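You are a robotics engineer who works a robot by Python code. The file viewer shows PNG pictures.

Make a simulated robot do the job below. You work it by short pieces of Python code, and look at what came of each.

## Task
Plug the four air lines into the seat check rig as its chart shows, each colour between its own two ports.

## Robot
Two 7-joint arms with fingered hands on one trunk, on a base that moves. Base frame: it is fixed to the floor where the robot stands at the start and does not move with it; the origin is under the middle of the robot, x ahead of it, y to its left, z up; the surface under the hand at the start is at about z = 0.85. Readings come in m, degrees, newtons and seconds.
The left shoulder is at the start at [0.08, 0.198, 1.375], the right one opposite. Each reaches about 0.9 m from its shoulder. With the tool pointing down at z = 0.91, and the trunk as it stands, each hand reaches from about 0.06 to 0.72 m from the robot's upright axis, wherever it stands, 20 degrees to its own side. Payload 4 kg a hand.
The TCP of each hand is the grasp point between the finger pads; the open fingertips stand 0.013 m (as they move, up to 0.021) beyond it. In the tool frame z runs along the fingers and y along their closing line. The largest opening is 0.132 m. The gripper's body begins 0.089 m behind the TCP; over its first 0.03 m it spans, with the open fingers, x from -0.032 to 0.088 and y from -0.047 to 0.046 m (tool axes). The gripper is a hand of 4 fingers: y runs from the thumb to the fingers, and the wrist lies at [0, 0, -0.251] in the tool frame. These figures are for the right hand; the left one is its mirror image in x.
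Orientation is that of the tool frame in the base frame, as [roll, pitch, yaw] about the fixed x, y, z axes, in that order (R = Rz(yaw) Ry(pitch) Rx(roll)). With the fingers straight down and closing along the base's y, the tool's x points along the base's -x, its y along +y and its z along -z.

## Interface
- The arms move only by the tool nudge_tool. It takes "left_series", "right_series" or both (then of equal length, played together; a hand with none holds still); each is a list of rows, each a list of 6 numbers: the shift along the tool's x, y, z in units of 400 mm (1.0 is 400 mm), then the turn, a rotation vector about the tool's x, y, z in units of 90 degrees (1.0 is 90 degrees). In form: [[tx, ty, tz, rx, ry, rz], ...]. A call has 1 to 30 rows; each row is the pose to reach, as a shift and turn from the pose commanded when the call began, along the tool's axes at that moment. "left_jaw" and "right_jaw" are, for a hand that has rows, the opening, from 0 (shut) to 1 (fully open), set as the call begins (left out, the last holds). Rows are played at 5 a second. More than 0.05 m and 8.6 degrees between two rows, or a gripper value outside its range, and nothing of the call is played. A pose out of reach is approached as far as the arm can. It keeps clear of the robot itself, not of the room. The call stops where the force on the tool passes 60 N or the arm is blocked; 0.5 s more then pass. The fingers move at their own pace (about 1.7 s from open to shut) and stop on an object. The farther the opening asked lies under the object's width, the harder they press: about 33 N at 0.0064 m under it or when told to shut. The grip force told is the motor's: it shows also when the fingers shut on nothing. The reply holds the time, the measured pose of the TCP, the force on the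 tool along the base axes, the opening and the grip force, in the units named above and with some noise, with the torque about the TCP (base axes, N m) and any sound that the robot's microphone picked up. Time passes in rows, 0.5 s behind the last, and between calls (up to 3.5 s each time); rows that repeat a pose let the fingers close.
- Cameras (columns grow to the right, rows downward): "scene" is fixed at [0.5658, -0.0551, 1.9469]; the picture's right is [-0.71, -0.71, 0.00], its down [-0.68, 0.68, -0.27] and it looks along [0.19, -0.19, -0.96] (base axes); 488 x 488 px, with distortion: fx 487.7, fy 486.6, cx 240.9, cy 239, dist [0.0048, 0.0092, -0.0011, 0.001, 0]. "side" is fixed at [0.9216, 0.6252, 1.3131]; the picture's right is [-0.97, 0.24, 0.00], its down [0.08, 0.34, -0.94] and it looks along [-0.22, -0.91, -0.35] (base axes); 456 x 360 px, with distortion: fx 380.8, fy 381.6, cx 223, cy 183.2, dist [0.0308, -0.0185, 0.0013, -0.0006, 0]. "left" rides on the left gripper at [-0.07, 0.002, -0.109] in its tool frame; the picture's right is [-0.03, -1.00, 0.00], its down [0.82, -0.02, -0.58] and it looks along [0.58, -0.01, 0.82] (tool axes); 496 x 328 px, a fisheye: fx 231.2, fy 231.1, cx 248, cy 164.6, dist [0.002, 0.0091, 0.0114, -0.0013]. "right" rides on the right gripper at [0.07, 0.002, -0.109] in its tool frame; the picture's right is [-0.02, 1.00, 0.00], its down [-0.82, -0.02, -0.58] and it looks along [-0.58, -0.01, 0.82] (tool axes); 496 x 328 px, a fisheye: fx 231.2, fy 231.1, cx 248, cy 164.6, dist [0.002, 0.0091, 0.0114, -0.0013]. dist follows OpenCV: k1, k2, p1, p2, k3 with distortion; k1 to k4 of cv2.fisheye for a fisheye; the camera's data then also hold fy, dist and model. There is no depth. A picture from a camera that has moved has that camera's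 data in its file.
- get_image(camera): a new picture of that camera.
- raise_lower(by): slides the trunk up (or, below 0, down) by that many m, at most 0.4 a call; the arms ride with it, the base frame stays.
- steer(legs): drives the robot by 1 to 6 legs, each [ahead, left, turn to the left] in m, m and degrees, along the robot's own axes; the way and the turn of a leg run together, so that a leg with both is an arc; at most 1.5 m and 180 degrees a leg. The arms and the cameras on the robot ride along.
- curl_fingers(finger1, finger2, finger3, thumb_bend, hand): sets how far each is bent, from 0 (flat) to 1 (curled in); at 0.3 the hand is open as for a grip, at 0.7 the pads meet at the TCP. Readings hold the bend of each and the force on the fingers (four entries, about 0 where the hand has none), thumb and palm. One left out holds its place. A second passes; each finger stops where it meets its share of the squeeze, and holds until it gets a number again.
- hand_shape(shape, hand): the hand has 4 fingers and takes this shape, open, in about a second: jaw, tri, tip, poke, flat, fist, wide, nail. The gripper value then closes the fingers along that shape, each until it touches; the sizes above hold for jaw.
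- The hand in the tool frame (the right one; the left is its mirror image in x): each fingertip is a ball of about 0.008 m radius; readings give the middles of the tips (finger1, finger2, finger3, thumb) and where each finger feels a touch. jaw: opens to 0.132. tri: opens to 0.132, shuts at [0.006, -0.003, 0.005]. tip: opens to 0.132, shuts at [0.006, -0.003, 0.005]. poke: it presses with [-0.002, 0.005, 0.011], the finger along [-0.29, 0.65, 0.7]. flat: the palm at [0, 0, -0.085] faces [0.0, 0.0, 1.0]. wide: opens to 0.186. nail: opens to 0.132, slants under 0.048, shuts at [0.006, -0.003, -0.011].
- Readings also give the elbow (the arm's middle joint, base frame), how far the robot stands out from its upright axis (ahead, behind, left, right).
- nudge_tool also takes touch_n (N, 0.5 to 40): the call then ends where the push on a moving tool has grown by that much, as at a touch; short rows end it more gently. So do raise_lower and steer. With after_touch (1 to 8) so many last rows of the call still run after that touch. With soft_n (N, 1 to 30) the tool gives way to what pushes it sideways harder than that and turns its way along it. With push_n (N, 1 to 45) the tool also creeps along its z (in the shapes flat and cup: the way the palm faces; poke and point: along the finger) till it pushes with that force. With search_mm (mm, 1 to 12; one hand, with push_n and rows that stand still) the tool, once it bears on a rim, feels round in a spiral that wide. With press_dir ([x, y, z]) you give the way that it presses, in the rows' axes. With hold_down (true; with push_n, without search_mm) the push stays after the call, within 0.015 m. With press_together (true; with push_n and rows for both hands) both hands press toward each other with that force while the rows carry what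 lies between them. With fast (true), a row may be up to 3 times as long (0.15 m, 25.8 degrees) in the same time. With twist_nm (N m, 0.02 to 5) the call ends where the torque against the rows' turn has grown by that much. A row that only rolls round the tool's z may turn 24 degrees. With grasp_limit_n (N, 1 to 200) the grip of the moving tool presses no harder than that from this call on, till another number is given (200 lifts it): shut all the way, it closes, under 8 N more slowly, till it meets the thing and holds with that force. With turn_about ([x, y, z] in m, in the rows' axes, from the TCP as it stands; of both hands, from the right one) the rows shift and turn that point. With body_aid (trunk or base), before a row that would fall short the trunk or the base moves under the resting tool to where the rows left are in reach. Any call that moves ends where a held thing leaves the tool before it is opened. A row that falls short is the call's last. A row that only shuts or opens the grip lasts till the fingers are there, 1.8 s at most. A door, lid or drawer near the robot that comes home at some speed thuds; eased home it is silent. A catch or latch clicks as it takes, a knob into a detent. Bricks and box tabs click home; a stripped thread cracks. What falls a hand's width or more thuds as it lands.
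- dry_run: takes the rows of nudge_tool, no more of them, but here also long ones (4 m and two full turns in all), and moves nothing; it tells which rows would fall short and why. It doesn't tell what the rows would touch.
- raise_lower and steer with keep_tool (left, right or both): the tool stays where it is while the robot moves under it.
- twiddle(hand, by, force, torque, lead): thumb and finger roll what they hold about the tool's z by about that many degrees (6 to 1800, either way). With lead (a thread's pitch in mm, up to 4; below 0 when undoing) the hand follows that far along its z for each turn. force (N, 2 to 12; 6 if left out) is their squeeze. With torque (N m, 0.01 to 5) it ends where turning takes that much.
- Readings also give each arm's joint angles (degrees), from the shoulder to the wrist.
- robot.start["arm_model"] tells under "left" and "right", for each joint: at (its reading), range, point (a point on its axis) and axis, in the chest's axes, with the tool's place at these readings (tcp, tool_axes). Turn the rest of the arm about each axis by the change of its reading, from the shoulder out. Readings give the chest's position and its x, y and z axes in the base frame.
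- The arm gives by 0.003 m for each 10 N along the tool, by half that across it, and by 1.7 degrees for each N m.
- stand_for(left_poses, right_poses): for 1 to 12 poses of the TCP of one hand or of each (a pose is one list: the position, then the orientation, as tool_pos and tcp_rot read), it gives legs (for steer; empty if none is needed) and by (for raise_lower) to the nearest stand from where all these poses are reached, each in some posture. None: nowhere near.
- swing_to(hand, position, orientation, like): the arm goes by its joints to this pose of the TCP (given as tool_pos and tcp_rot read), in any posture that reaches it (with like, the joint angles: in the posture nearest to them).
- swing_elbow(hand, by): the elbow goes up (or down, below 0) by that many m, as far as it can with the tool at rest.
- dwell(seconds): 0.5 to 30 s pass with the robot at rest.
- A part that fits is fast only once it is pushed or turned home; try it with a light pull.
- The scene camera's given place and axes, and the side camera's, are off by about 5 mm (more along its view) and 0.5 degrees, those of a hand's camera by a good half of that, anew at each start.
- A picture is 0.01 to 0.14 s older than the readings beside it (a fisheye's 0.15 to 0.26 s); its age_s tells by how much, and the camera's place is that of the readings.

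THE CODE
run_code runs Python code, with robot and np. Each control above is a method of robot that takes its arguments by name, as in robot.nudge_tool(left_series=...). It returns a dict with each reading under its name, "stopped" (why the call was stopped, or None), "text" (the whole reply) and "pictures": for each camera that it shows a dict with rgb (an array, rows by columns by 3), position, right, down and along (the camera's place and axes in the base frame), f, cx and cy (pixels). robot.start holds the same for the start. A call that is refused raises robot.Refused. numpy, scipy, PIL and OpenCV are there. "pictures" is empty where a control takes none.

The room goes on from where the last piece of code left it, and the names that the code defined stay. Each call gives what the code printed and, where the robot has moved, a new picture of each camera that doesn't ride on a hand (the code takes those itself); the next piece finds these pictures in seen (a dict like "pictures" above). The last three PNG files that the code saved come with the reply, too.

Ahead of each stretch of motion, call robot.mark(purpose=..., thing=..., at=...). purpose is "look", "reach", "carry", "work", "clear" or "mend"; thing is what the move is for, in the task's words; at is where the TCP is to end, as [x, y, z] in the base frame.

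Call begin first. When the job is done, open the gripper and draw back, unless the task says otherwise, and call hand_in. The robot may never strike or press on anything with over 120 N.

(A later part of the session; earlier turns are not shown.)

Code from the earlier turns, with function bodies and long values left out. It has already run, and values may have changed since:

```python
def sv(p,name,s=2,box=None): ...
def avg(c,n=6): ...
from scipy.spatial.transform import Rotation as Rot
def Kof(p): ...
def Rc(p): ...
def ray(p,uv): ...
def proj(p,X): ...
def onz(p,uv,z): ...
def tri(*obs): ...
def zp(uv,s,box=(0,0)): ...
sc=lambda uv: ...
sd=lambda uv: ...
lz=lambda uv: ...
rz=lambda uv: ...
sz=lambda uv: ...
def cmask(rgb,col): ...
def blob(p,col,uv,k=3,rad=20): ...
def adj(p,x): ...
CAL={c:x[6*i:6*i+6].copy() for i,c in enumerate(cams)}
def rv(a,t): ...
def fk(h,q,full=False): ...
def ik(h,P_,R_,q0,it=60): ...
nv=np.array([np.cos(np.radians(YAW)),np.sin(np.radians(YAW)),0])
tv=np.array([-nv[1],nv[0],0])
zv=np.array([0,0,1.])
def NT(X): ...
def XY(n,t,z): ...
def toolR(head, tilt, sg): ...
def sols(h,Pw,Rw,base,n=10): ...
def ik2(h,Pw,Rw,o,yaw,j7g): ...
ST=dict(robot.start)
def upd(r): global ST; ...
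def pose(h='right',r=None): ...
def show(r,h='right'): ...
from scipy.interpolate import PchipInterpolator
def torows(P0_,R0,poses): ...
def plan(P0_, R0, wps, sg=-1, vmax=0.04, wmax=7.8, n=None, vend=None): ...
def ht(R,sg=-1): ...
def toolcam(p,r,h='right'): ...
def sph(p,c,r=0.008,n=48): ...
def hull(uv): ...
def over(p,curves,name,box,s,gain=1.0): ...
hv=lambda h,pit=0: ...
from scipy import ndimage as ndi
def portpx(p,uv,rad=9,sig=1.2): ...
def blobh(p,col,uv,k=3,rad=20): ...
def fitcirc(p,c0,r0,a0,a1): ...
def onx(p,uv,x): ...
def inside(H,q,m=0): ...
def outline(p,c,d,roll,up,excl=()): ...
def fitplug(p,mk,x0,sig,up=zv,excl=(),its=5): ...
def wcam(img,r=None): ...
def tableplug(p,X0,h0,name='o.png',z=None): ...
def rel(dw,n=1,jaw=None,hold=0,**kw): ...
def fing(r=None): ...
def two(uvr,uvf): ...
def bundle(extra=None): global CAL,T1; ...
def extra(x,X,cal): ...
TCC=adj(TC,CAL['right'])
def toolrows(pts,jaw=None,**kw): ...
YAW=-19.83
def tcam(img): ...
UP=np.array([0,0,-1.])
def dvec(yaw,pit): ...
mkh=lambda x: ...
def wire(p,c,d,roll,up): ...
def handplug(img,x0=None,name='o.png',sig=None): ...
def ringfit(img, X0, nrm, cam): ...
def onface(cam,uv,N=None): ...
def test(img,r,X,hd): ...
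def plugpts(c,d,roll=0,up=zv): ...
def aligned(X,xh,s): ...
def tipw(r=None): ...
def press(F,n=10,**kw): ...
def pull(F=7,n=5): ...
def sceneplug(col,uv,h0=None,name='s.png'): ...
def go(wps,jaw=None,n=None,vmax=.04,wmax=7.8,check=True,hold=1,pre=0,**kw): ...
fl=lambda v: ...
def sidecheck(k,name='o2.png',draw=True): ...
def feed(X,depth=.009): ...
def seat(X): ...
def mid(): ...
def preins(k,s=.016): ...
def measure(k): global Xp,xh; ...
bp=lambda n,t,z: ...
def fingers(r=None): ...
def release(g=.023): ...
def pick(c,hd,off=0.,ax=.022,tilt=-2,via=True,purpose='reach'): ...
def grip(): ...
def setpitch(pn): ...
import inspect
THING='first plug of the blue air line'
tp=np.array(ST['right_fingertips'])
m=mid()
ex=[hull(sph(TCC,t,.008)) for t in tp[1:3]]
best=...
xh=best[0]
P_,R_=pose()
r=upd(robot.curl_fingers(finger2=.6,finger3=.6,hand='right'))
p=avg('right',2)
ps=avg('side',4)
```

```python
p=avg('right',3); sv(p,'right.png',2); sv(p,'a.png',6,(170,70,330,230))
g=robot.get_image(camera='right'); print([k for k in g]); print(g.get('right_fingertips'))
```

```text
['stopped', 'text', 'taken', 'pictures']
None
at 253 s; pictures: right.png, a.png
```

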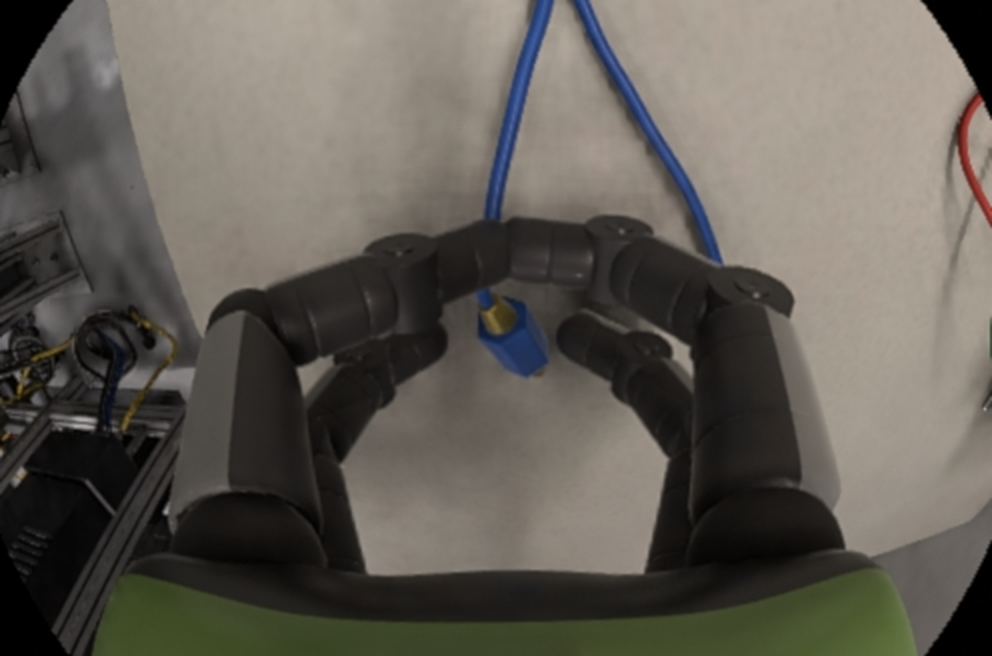

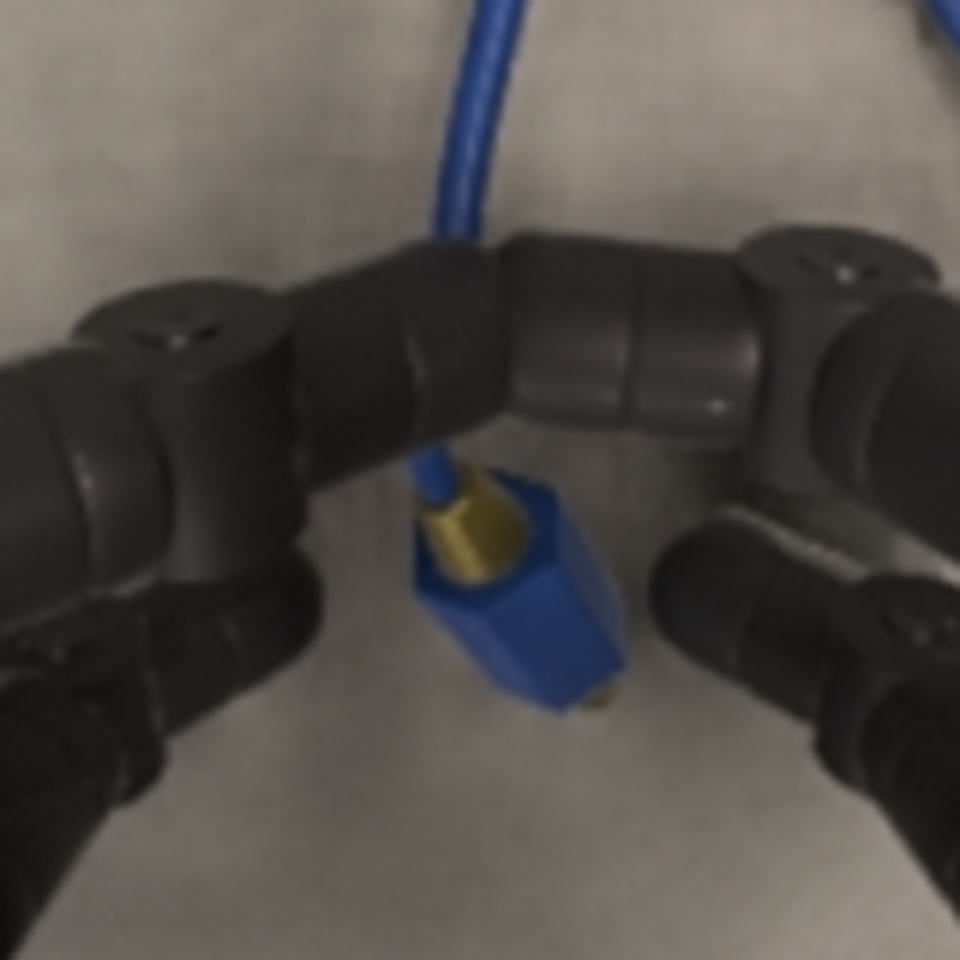

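```python
r=upd(robot.curl_fingers(finger2=.78,finger3=.78,hand='right')); show(r); fing()
p=avg('right',2); sv(p,'a.png',6,(170,70,330,230))
```

```text
t 254.3 stopped None | NT [ 0.6004 -0.1653  0.8682] rot [179.8, -1.9, 68.8] F(NTz) [-0.1  0.1 -0.6] gap 0.0002 grip 9.8 q [75.0, -45.5, 84.8, 56.1, 42.0, -119.6, -12.9]
   {'stops so far': 2}
{'torque': [0.01, 0.04, 0.0], 'finger_gap': 0.0002, 'bend': [0.75, 0.68, 0.68, 0.85], 'finger forces': [0.1, 9.1, 9.8, 0.1, 0.1, 0.0], 'fingertips': [[0.0175, 0.005, -0.0096], [-0.0176, 0.0129, 0.0014], [-0.0185, -0.0132, 0.0013], [0.0188, -0.0044, -0.0108]], 'touch': [None, [-0.0188, 0.0087, 0.0026], [-0.0164, -0.008, 0.0018], None]}
at 254 s; pictures: scene, side, a.png
```

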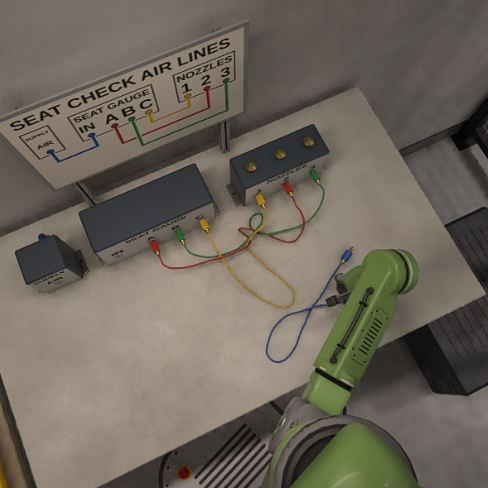

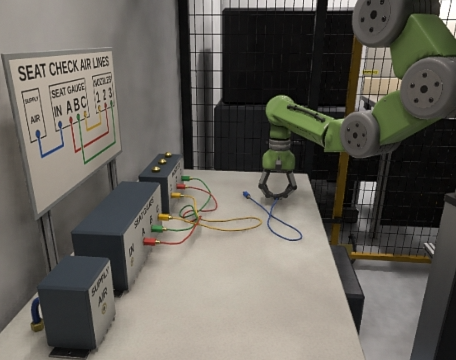

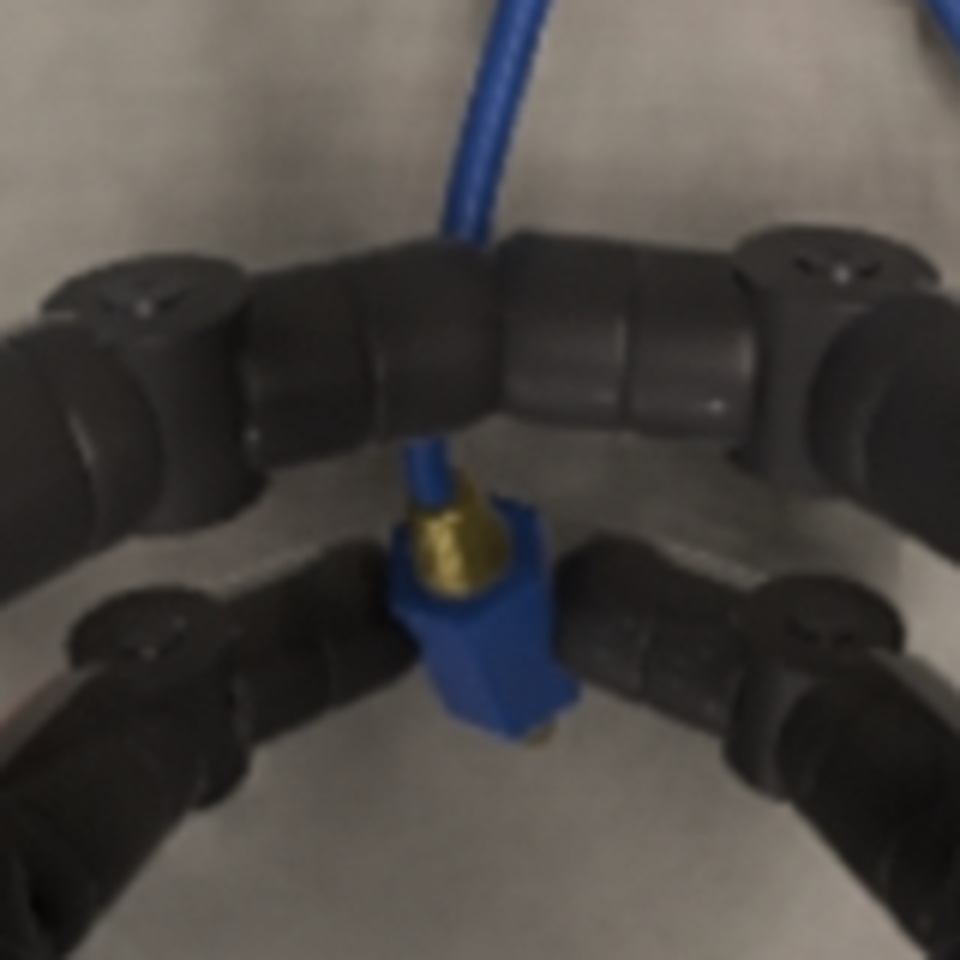

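```python
r=upd(robot.curl_fingers(thumb_bend=.42,hand='right')); show(r); fing()
p=avg('right',1); p=avg('right',1); p=avg('right',2); sv(p,'a.png',5,(110,60,330,230))
```

```text
t 255.6 stopped None | NT [ 0.6006 -0.1652  0.8681] rot [179.8, -1.9, 68.9] F(NTz) [-0.3  0.2 -0.4] gap 0.0206 grip 13.3 q [75.0, -45.6, 84.7, 56.2, 42.0, -119.5, -13.1]
   {'stops so far': 2}
{'torque': [-0.02, -0.02, 0.01], 'finger_gap': 0.0206, 'bend': [0.87, 0.71, 0.64, 0.41], 'finger forces': [0.0, 9.8, 16.2, 0.0, 0.0, 0.0], 'fingertips': [[0.0185, -0.013, -0.0218], [-0.0179, 0.0072, 0.0005], [-0.0181, -0.0192, 0.0034], [0.0172, -0.0373, 0.004]], 'touch': [None, [-0.0209, 0.0048, 0.0019], [-0.0158, -0.0156, 0.0034], None]}
at 256 s; pictures: scene, side, a.png
```

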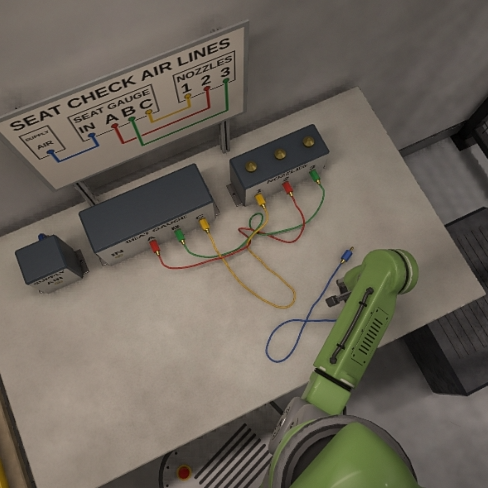

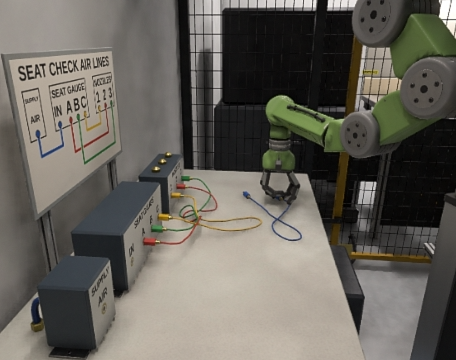

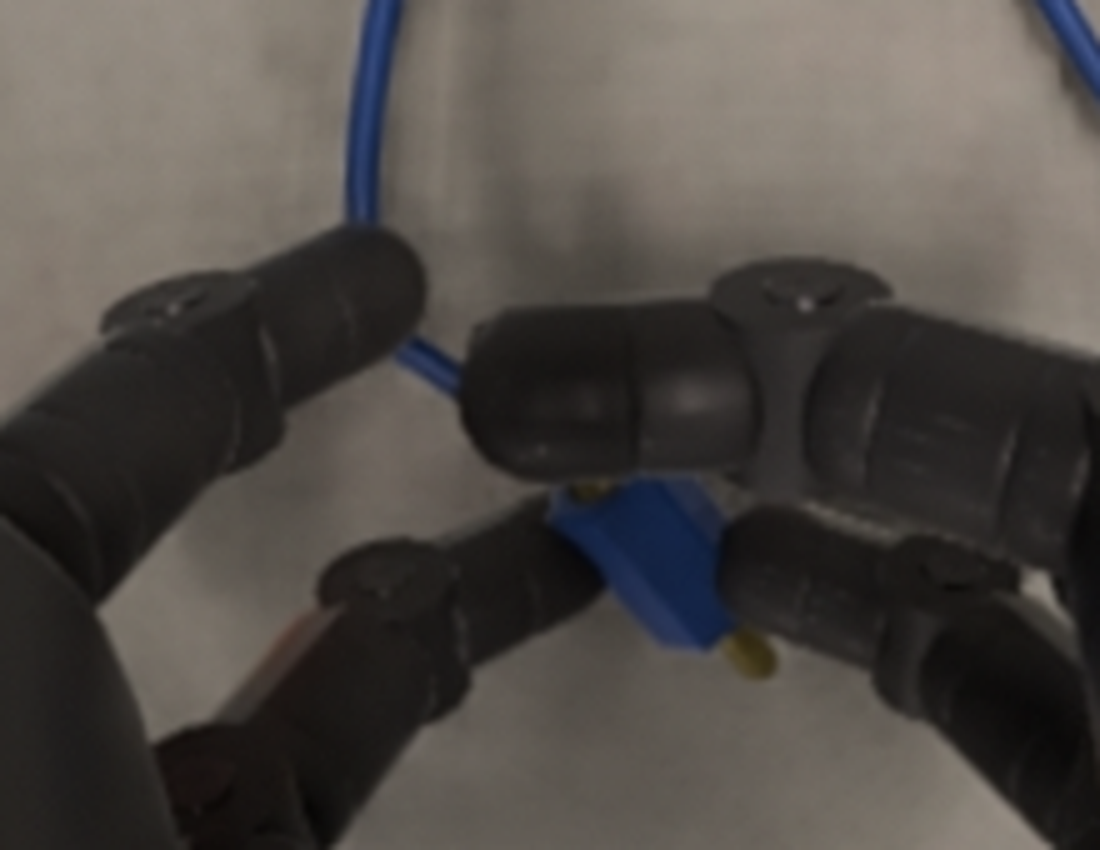

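```python
r=upd(robot.curl_fingers(finger2=.9,finger3=.9,hand='right')); show(r); fing()
p=avg('right',1); p=avg('right',2); sv(p,'a.png',5,(110,60,330,230))
```

```text
t 258.2 stopped None | NT [ 0.5982 -0.1644  0.8696] rot [179.8, -2.1, 68.8] F(NTz) [-7.9  2.8  0.1] gap 0.0271 grip 10.1 q [75.1, -45.8, 84.8, 56.3, 42.1, -119.7, -13.0]
   {'stops so far': 2}
{'torque': [0.04, 0.03, 0.05], 'finger_gap': 0.0271, 'bend': [0.87, 0.72, 0.64, 0.44], 'finger forces': [0.1, 10.3, 10.9, 0.0, 0.0, 0.0], 'fingertips': [[0.0185, -0.013, -0.0218], [-0.0181, 0.006, 0.0002], [-0.0185, -0.0191, 0.0052], [0.0189, -0.0453, 0.0058]], 'touch': [None, [-0.0229, 0.0035, 0.0084], [-0.0147, -0.0147, 0.0061], None]}
at 258 s; pictures: scene, side, a.png
```

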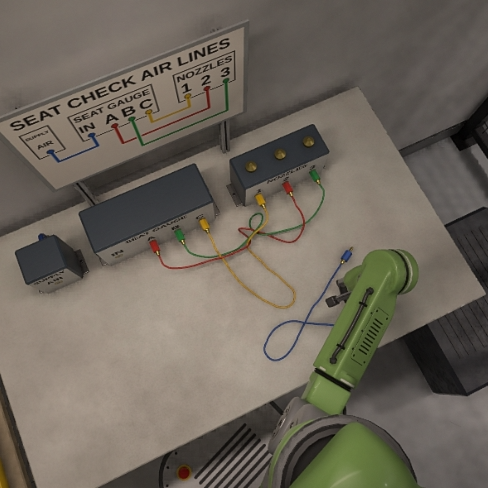

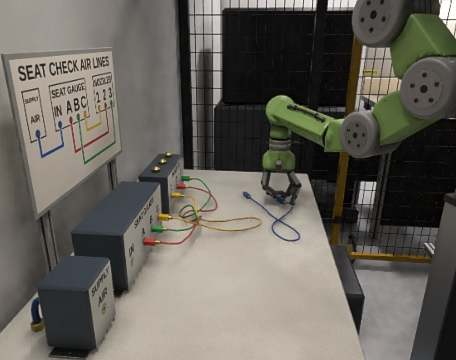

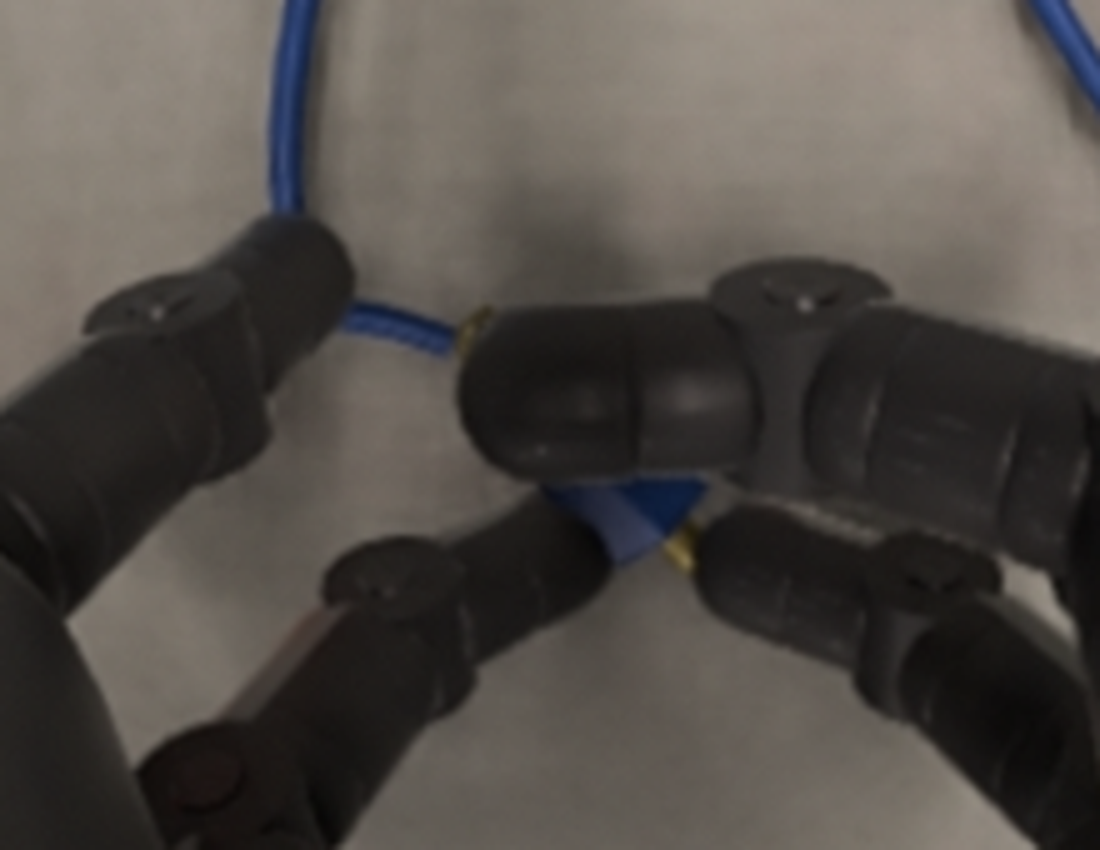

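```python
ps=adj(avg('scene',5),CAL['scene']); sv(ps,'a.png',6,(240,230,400,390))
m_=cmask(ps['rgb'],'b'); vv,uu=np.nonzero(m_); k=(uu>250)&(uu<365)&(vv>240)&(vv<375)
for q in [(333,324),(320,323),(305,321),(290,320),(278,326),(270,337),(265,350),(270,359),(280,359),(290,350),(298,333),(305,315),(320,290),(338,266)]:
    print(q,NT(onz(ps,np.array(q,float),.852)))
print('elbows',NT(np.array(ST['right_elbow'])),NT(np.array(ST['left_elbow'])),'left',NT(pose('left')[0]),ht(pose('left')[1],1))
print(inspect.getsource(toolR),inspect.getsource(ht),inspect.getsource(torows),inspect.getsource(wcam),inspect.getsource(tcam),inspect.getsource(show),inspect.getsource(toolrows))
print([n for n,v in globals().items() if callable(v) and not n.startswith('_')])
print(robot.start['arm_model']['left'])
```

```text
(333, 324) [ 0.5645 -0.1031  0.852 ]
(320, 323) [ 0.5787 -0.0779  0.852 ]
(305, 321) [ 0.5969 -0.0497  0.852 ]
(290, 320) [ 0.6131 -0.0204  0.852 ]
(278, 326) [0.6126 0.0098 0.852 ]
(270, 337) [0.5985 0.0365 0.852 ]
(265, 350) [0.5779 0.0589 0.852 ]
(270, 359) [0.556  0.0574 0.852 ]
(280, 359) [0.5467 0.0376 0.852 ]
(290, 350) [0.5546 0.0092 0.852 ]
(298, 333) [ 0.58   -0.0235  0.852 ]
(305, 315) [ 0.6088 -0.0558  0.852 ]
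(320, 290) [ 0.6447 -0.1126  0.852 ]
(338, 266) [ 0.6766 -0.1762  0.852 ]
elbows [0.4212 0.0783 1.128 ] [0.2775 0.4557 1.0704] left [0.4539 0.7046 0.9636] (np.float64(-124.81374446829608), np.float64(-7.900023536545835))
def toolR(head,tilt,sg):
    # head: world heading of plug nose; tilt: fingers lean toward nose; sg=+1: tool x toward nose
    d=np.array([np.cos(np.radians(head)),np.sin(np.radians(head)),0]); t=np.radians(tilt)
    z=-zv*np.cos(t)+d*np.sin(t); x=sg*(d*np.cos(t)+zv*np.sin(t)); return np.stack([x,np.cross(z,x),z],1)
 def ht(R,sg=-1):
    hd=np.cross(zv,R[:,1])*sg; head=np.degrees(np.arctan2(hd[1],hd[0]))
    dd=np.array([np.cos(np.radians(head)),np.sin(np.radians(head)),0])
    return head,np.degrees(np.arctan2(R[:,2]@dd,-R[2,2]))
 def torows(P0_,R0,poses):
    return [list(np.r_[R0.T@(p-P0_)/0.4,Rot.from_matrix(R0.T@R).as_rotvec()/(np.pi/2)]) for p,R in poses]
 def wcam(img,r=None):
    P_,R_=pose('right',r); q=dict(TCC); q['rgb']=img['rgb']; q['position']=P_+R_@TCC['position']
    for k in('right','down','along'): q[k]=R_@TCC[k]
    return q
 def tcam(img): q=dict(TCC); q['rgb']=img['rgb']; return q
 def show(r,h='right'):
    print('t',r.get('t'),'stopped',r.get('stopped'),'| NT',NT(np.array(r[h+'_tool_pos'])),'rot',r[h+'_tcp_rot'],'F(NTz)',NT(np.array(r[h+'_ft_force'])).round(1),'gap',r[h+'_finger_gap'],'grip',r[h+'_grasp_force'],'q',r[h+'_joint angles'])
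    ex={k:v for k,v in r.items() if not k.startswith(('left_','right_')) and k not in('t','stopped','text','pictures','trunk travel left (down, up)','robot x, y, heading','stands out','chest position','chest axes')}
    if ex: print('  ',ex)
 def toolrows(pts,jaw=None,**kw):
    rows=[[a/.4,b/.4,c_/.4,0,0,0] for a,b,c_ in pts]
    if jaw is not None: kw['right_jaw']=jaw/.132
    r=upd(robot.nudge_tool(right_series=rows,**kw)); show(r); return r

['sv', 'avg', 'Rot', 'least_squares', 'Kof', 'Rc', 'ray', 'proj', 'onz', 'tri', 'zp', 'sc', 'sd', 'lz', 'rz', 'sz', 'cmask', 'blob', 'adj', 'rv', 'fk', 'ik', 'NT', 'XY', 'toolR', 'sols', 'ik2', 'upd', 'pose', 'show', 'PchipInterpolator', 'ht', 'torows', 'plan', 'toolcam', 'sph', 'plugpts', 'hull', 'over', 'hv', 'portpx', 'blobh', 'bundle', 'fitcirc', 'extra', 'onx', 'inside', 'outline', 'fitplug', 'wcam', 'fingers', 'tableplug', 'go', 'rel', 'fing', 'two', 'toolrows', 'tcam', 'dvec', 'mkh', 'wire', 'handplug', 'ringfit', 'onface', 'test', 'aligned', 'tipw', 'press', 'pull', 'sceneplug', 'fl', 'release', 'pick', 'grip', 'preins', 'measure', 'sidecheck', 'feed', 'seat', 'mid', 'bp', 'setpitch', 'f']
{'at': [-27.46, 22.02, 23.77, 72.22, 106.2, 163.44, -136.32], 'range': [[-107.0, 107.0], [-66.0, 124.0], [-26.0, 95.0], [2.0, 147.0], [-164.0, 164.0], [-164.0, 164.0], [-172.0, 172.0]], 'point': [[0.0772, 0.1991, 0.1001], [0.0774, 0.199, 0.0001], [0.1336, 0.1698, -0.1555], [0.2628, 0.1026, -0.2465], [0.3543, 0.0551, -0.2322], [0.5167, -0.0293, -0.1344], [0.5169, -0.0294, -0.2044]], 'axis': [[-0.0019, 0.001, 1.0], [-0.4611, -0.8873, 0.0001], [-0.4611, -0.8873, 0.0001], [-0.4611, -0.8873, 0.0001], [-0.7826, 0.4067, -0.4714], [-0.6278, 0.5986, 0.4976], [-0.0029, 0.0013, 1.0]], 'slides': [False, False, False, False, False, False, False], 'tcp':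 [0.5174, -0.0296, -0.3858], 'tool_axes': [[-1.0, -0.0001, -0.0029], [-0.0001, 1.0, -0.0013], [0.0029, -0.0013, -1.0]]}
at 258 s; pictures: a.png
```

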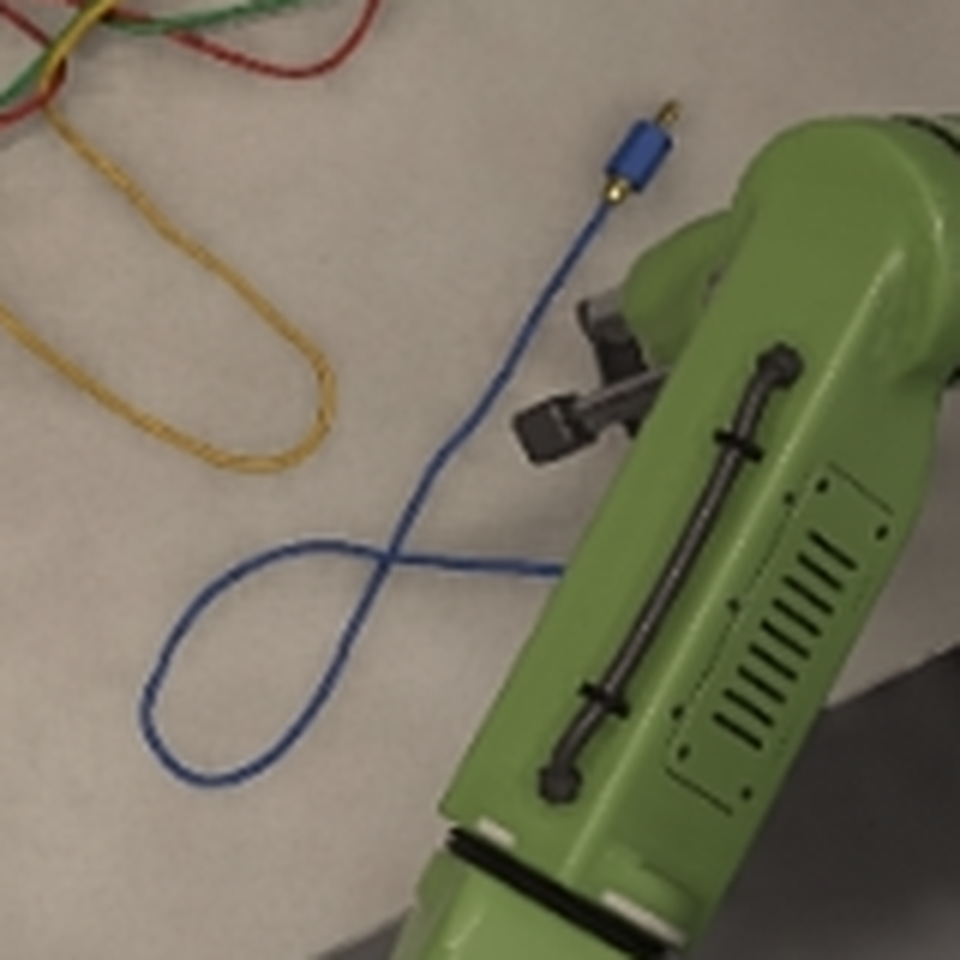

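```python
P_,R_=pose(); h0,t0=ht(R_)
E=XY(.602,-.122,.884)
robot.mark(purpose='mend',thing='blue air line',at=fl(E))
r=go([(P_+.014*zv,h0+3,-2),(E,-27,-2)],jaw=.046,hold=2); fing()
p=avg('right',2); sv(p,'right.png',2)
ps=adj(avg('scene',5),CAL['scene']); sv(ps,'a.png',6,(240,230,400,390))
print('elbows',NT(np.array(ST['right_elbow'])))
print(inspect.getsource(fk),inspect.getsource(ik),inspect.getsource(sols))
```

```text
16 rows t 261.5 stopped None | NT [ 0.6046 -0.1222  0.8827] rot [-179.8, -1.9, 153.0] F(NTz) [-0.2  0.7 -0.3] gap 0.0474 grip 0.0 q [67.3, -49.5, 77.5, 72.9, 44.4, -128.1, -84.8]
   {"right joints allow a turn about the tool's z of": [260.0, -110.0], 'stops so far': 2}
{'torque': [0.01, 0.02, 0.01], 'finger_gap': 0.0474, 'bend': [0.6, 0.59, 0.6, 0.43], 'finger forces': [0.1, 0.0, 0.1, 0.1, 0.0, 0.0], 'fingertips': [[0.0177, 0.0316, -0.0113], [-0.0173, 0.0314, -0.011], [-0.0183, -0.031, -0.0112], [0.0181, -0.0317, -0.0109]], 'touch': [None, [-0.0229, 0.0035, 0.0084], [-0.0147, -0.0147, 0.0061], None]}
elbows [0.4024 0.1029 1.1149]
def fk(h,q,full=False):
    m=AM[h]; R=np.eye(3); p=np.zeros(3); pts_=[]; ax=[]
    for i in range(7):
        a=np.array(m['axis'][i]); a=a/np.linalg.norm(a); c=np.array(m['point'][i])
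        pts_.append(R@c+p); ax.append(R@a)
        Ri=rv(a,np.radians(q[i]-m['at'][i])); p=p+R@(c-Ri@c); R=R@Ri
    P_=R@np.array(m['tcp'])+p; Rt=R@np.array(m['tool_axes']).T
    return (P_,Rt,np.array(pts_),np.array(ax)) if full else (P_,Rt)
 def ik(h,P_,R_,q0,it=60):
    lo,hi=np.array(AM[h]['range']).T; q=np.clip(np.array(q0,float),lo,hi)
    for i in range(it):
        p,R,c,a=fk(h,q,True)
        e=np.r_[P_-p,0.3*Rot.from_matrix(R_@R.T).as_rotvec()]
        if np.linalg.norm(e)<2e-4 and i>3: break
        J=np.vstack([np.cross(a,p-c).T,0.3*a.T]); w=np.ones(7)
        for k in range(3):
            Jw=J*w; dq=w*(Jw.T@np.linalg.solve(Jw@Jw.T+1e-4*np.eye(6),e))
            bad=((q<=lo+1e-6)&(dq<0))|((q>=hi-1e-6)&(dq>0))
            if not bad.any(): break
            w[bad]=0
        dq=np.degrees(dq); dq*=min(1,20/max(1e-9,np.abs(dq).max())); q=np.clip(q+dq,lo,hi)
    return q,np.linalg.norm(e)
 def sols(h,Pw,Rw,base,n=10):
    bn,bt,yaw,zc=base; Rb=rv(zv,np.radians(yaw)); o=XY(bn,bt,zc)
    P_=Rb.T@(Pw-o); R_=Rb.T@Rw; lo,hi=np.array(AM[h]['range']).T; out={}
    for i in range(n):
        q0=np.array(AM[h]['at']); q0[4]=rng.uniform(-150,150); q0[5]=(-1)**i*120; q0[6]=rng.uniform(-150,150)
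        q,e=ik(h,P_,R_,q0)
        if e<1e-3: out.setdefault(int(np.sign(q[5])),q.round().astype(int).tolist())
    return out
at 262 s; pictures: scene, side, right.png, a.png
```

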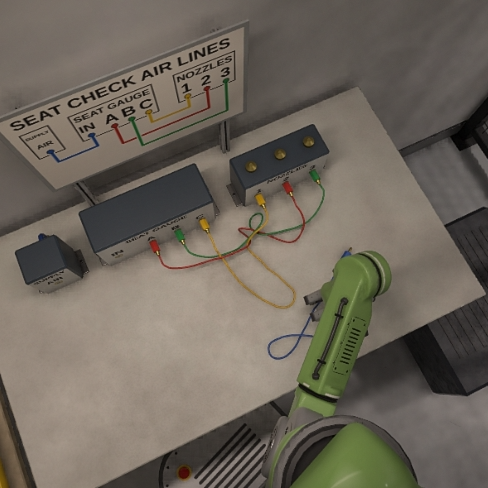

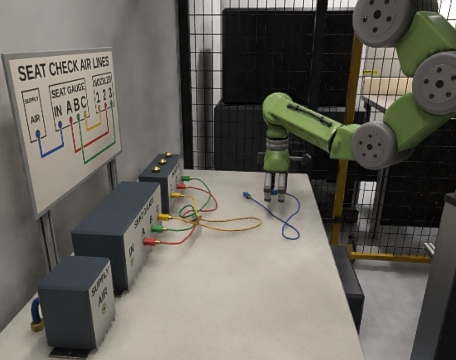

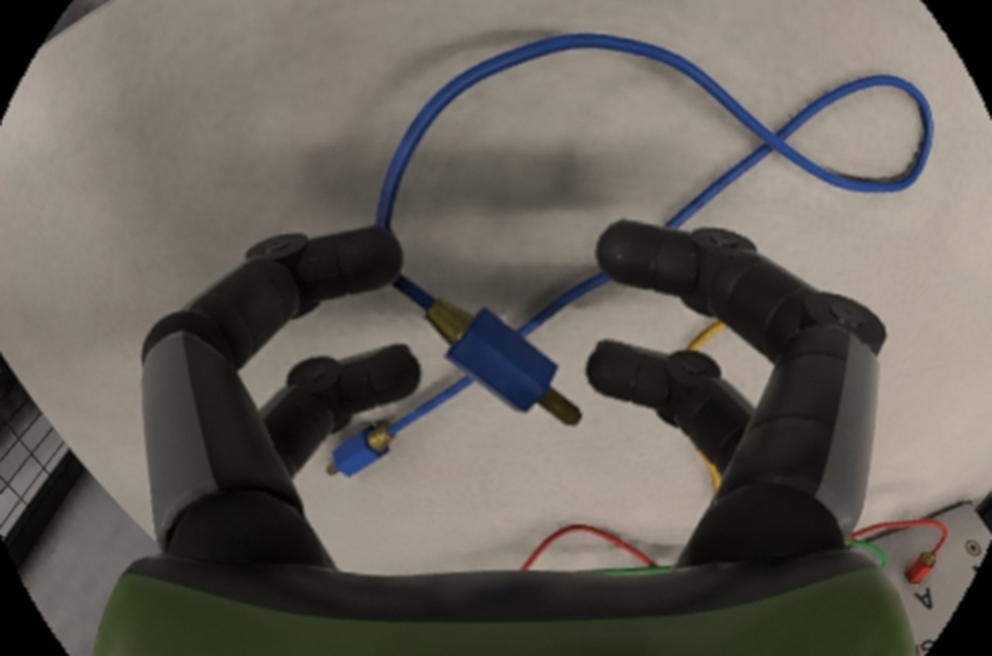

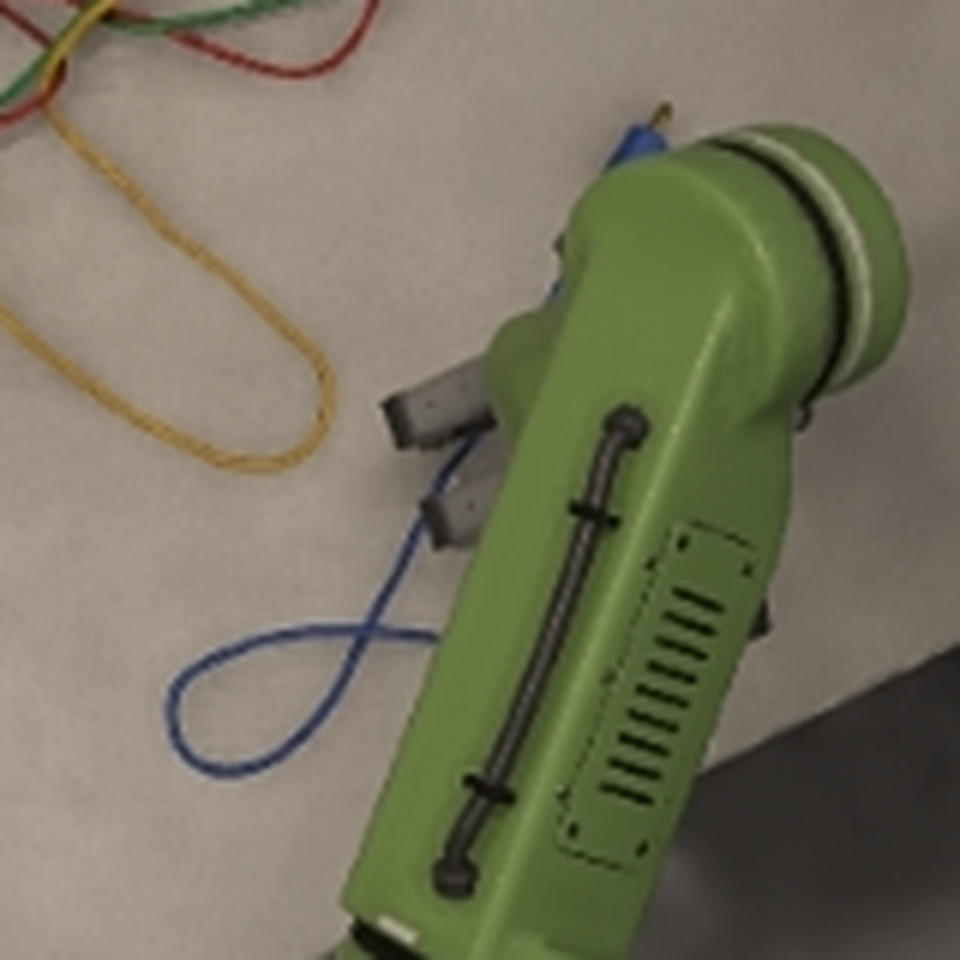

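```python
p=avg('right',3); pw=wcam(p)
def ridge(p,uv,nrm,w=6):
    s=np.linspace(-w,w,41); u=np.array(uv,float)+np.outer(s,nrm); rgb=p['rgb'].astype(float)
    b=np.clip(rgb[...,2]-rgb[...,0]+10,0,None); v=ndi.map_coordinates(b,[u[:,1],u[:,0]],order=1); return (u*v[:,None]).sum(0)/v.sum()
for q in [(400,80),(410,87),(420,91),(430,93),(440,94),(450,92)]:
    u=ridge(p,q,(0,1)); print(u.round(1),NT(onz(pw,u,.852)))
ps=adj(avg('scene',5),CAL['scene'])
for q in [(296,335),(290,336),(284,337),(278,339),(273,341)]:
    u=ridge(ps,q,(0,1),4); print(u.round(1),NT(onz(ps,u,.852)))
def planG(P0_,R0,wps,vmax=.04,wmax=7.5):
    W=np.array([[*P0_,0,0,0]]+[[*p,*np.degrees(Rot.from_matrix(R@R0.T).as_rotvec())] for p,R in wps])
    cost=lambda dW: np.maximum(np.linalg.norm(dW[:,:3],axis=1)/vmax,np.linalg.norm(dW[:,3:],axis=1)/wmax)
    s=np.r_[0,np.cumsum(cost(np.diff(W,axis=0))+1e-6)]; f=PchipInterpolator(s,W); ss=np.linspace(0,s[-1],400)
    c=np.r_[0,np.cumsum(cost(np.diff(f(ss),axis=0))+1e-9)]; tot=c[-1]
    prof=lambda n:np.minimum(1,np.minimum((np.arange(n)+.8)/2.6,(n-np.arange(n)-.3)/3.0))
    n=2
    while prof(n).sum()<tot: n+=1
    v=prof(n); Wn=f(np.interp(np.cumsum(v)/v.sum()*tot,c,ss))
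    return [(w[:3],Rot.from_rotvec(np.radians(w[3:])).as_matrix()@R0) for w in Wn]
def leanR(head,roll,pitch):
    # left tool, heading 'head'; wrist leans by roll toward +T and by pitch toward +N
    return rv(tv,np.radians(pitch))@rv(nv,-np.radians(roll))@toolR(head,0,1)
PL,RL=pose('left')
for head in (YAW-8,YAW-188):
    Rg=leanR(head,24,12); pin=XY(.585,.022,.854); sx=np.sign((Rg.T@nv)[0]); sy=np.sign((Rg.T@tv)[1])
    E=pin-Rg@np.array([sx*.018,sy*.006,.0145])+.025*zv
    print(head,'wrist',NT(E-.251*Rg[:,2]),'E',NT(E),sx,sy)
    e=Rot.from_matrix(Rg@RL.T).as_rotvec(); Ri=lambda a:Rot.from_rotvec(e*a).as_matrix()@RL
    A=planG(PL,RL,[(XY(.56,.5,.96),Ri(.35)),(XY(.60,.22,.94),Ri(.8)),(E,Rg)])
    print(len(A),robot.dry_run(left_series=torows(PL,RL,A+[(E-.03*zv,Rg)]))['text'])
    cp=np.array(ST['chest position']); q=np.array(ST['left_joint angles'])
    for p_,R__ in A: q,er=ik('left',p_-cp,R__,q)
    print(q.round(),er,[NT(v+cp).round(3).tolist() for v in fk('left',q,True)[2][[1,2,3,5]]])
print([NT(v+cp).round(3).tolist() for v in fk('right',ST['right_joint angles'],True)[2][[1,2,3,5]]])
```

```text
[400.   79.9] [ 0.5808 -0.0146  0.852 ]
[410.   86.2] [ 0.5854 -0.0051  0.852 ]
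[420.   90.8] [0.589  0.0051 0.852 ]
[430.  93.] [0.5908 0.0157 0.852 ]
[440.   93.4] [0.5912 0.0267 0.852 ]
[450.   92.2] [0.5903 0.0381 0.852 ]
[296.  334.7] [ 0.5785 -0.0178  0.852 ]
[290. 335.] [ 0.5836 -0.0055  0.852 ]
[284.  336.1] [0.5871 0.0076 0.852 ]
[278.  338.2] [0.5886 0.0217 0.852 ]
[273.  340.6] [0.5887 0.034  0.852 ]
-27.83 wrist [0.6175 0.1268 1.1215] E [0.5698 0.0247 0.8972] 1.0 -1.0
21 left hand would fall short: row 3, 4, 5, 6, 7, 8, 9, 10, 11, 12, 13, 14, 15, 16, 17, 18, 19, 20, 21, 22 (row 3: the arm would meet the robot's body; short by 0.018 m and 3.0 degrees; another posture of the arm reaches the last pose; with body_aid the robot looks for a place from which the rows are in reach)
left fingertips at the last pose, as now bent (base frame): [[0.501, -0.225, 0.897], [0.533, -0.242, 0.891], [0.586, -0.118, 0.829], [0.554, -0.102, 0.834]]
[-64.  31. -12.  89. 164. 121.  94.] 0.00040139926600108925 [[0.278, 0.462, 1.354], [0.34, 0.401, 1.21], [0.403, 0.339, 1.063], [0.617, 0.127, 1.122]]
-207.82999999999998 wrist [0.6175 0.1268 1.1215] E [0.5698 0.0247 0.8972] -1.0 1.0
21 left hand would fall short: row 4, 5, 6, 7, 8, 9, 10, 11, 12, 13, 14, 15, 16, 17, 18, 19, 20, 21, 22 (row 4: the arm would meet the robot's body; short by 0.026 m and 3.0 degrees; another posture of the arm reaches the last pose; with body_aid the robot looks for a place from which the rows are in reach)
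left fingertips at the last pose, as now bent (base frame): [[0.586, -0.118, 0.829], [0.554, -0.102, 0.834], [0.501, -0.225, 0.897], [0.533, -0.242, 0.891]]
[-64.  31. -12.  89. 164. 121. -86.] 0.0004145262775606411 [[0.278, 0.462, 1.354], [0.34, 0.401, 1.21], [0.403, 0.339, 1.063], [0.617, 0.127, 1.122]]
[[0.412, 0.09, 1.354], [0.326, 0.184, 1.245], [0.401, 0.103, 1.113], [0.608, -0.123, 1.136]]
at 262 s; pictures: scene, side
```

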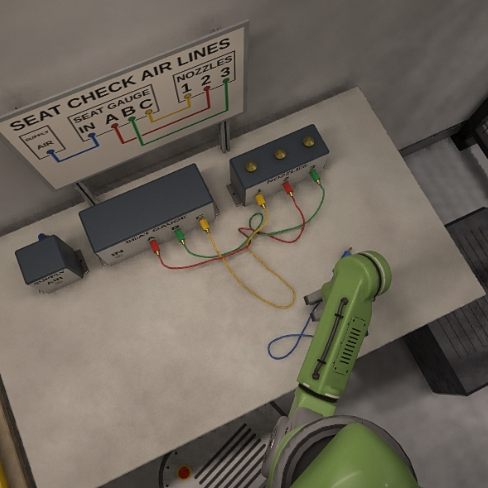

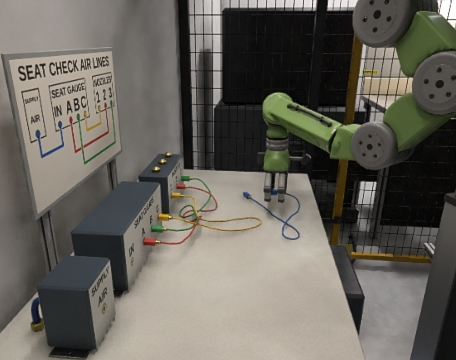

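```python
def mkpath(head,roll,pitch,pin,up=.025):
    Rg=leanR(head,roll,pitch); sx=np.sign((Rg.T@nv)[0])*(1 if pitch>=0 else -1); sy=np.sign((Rg.T@tv)[1])
    E=pin-Rg@np.array([sx*.018,sy*.006,.0145])+up*zv
    e=Rot.from_matrix(Rg@RL.T).as_rotvec(); Ri=lambda a:Rot.from_rotvec(e*a).as_matrix()@RL
    return planG(PL,RL,[(XY(.60,.66,.97),Ri(.2)),(XY(.71,.42,.97),Ri(.5)),(XY(.66,.16,.94),Ri(.85)),(E,Rg)]),E,Rg
pin=XY(.590,.022,.854)
for head in (YAW-3,YAW-183):
  for roll,pitch in ((24,12),(18,14),(28,6)):
    A,E,Rg=mkpath(head,roll,pitch,pin)
    t=robot.dry_run(left_series=torows(PL,RL,A+[(E-.03*zv,Rg)]))['text']
    q=np.array(ST['left_joint angles']); mx=0
    for p_,R__ in A: q,er=ik('left',p_-cp,R__,q); mx=max(mx,q[4])
    print(round(head),roll,pitch,len(A),t.split('\n')[0][:260],q.round(),round(mx))
```

```text
-23 24 12 24 left hand would fall short: row 25 (row 25: joint 5 at its end (1 is at the shoulder); short by 0.028 m and 0.0 degrees; another posture of the arm reaches the last pose; with body_aid the robot looks for a place from which the rows are in reach) [-64.  32. -12.  88. 164. 120.  98.] 164
-23 18 14 24 every row is in reach [-65.  30.   3.  73. 159. 125.  96.] 159
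-23 28 6 24 left hand would fall short: row 23, 24, 25 (row 23: joint 3, 5 at its end (1 is at the shoulder); short by 0.012 m and 1.0 degrees; another posture of the arm reaches the last pose; with body_aid the robot looks for a place from which the rows are in reach) [-66.  24.  -6.  93. 164. 115. 101.] 164
-203 24 12 24 left hand would fall short: row 25 (row 25: joint 5 at its end (1 is at the shoulder); short by 0.028 m and 0.0 degrees; another posture of the arm reaches the last pose; with body_aid the robot looks for a place from which the rows are in reach) [-64.  32. -12.  88. 164. 120. -82.] 164
-203 18 14 24 every row is in reach [-65.  25.  13.  66. 160. 124. -84.] 160
-203 28 6 24 left hand would fall short: row 23, 24, 25 (row 23: joint 5 at its end (1 is at the shoulder); short by 0.016 m and 1.0 degrees; another posture of the arm reaches the last pose; with body_aid the robot looks for a place from which the rows are in reach) [-66.  24.  -6.  93. 164. 115. -79.] 164
at 262 s; pictures: scene, side
```

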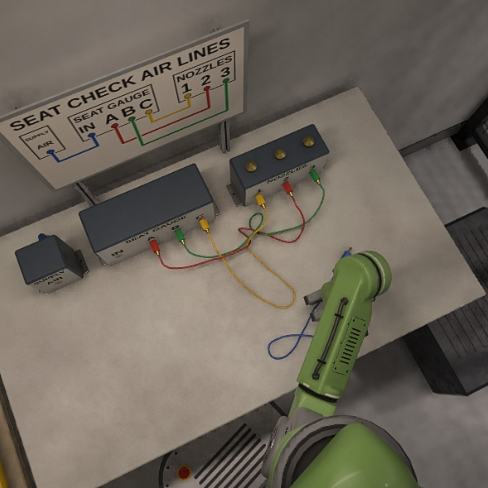

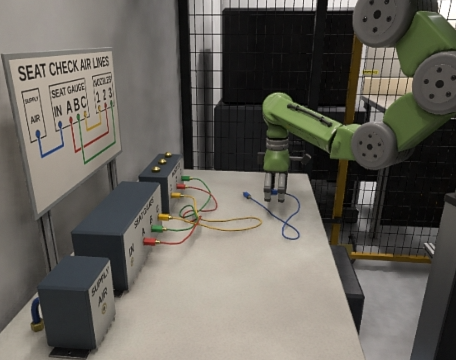

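```python
A,E,Rg=mkpath(YAW-183,18,12,pin,up=.02)
rows=torows(PL,RL,A); rows+=[rows[-1]]
t=robot.dry_run(left_series=rows+torows(PL,RL,[(E-.035*zv,Rg)]))['text']; print(t); assert 'every row is in reach' in t
robot.mark(purpose='mend',thing='blue air line',at=fl(E))
r=upd(robot.nudge_tool(left_series=rows,left_jaw=0.)); show(r,'left'); print(ST['left_fingertips'])
pl=avg('left',3); sv(pl,'left.png',2); p=avg('right',3); sv(p,'right.png',2)
```

```text
every row is in reach
left fingertips at the last pose, as now bent (base frame): [[0.587, -0.116, 0.827], [0.554, -0.103, 0.834], [0.508, -0.236, 0.88], [0.541, -0.249, 0.873]]
t 267.6 stopped None | NT [0.5763 0.0232 0.8941] rot [-161.7, -10.8, 157.5] F(NTz) [-1.2  0.5  0.2] gap 0.0 grip 32.8 q [-66.2, 20.7, 17.9, 64.6, 159.9, 120.0, -81.7]
   {"left joints allow a turn about the tool's z of": [90.0, -250.0], 'stops so far': 2}
[[-0.0179, 0.0049, 0.0052], [0.0175, 0.0055, 0.0043], [0.0184, -0.0042, 0.0038], [-0.0178, -0.0037, 0.0044]]
at 268 s; pictures: scene, side, left.png, right.png
```

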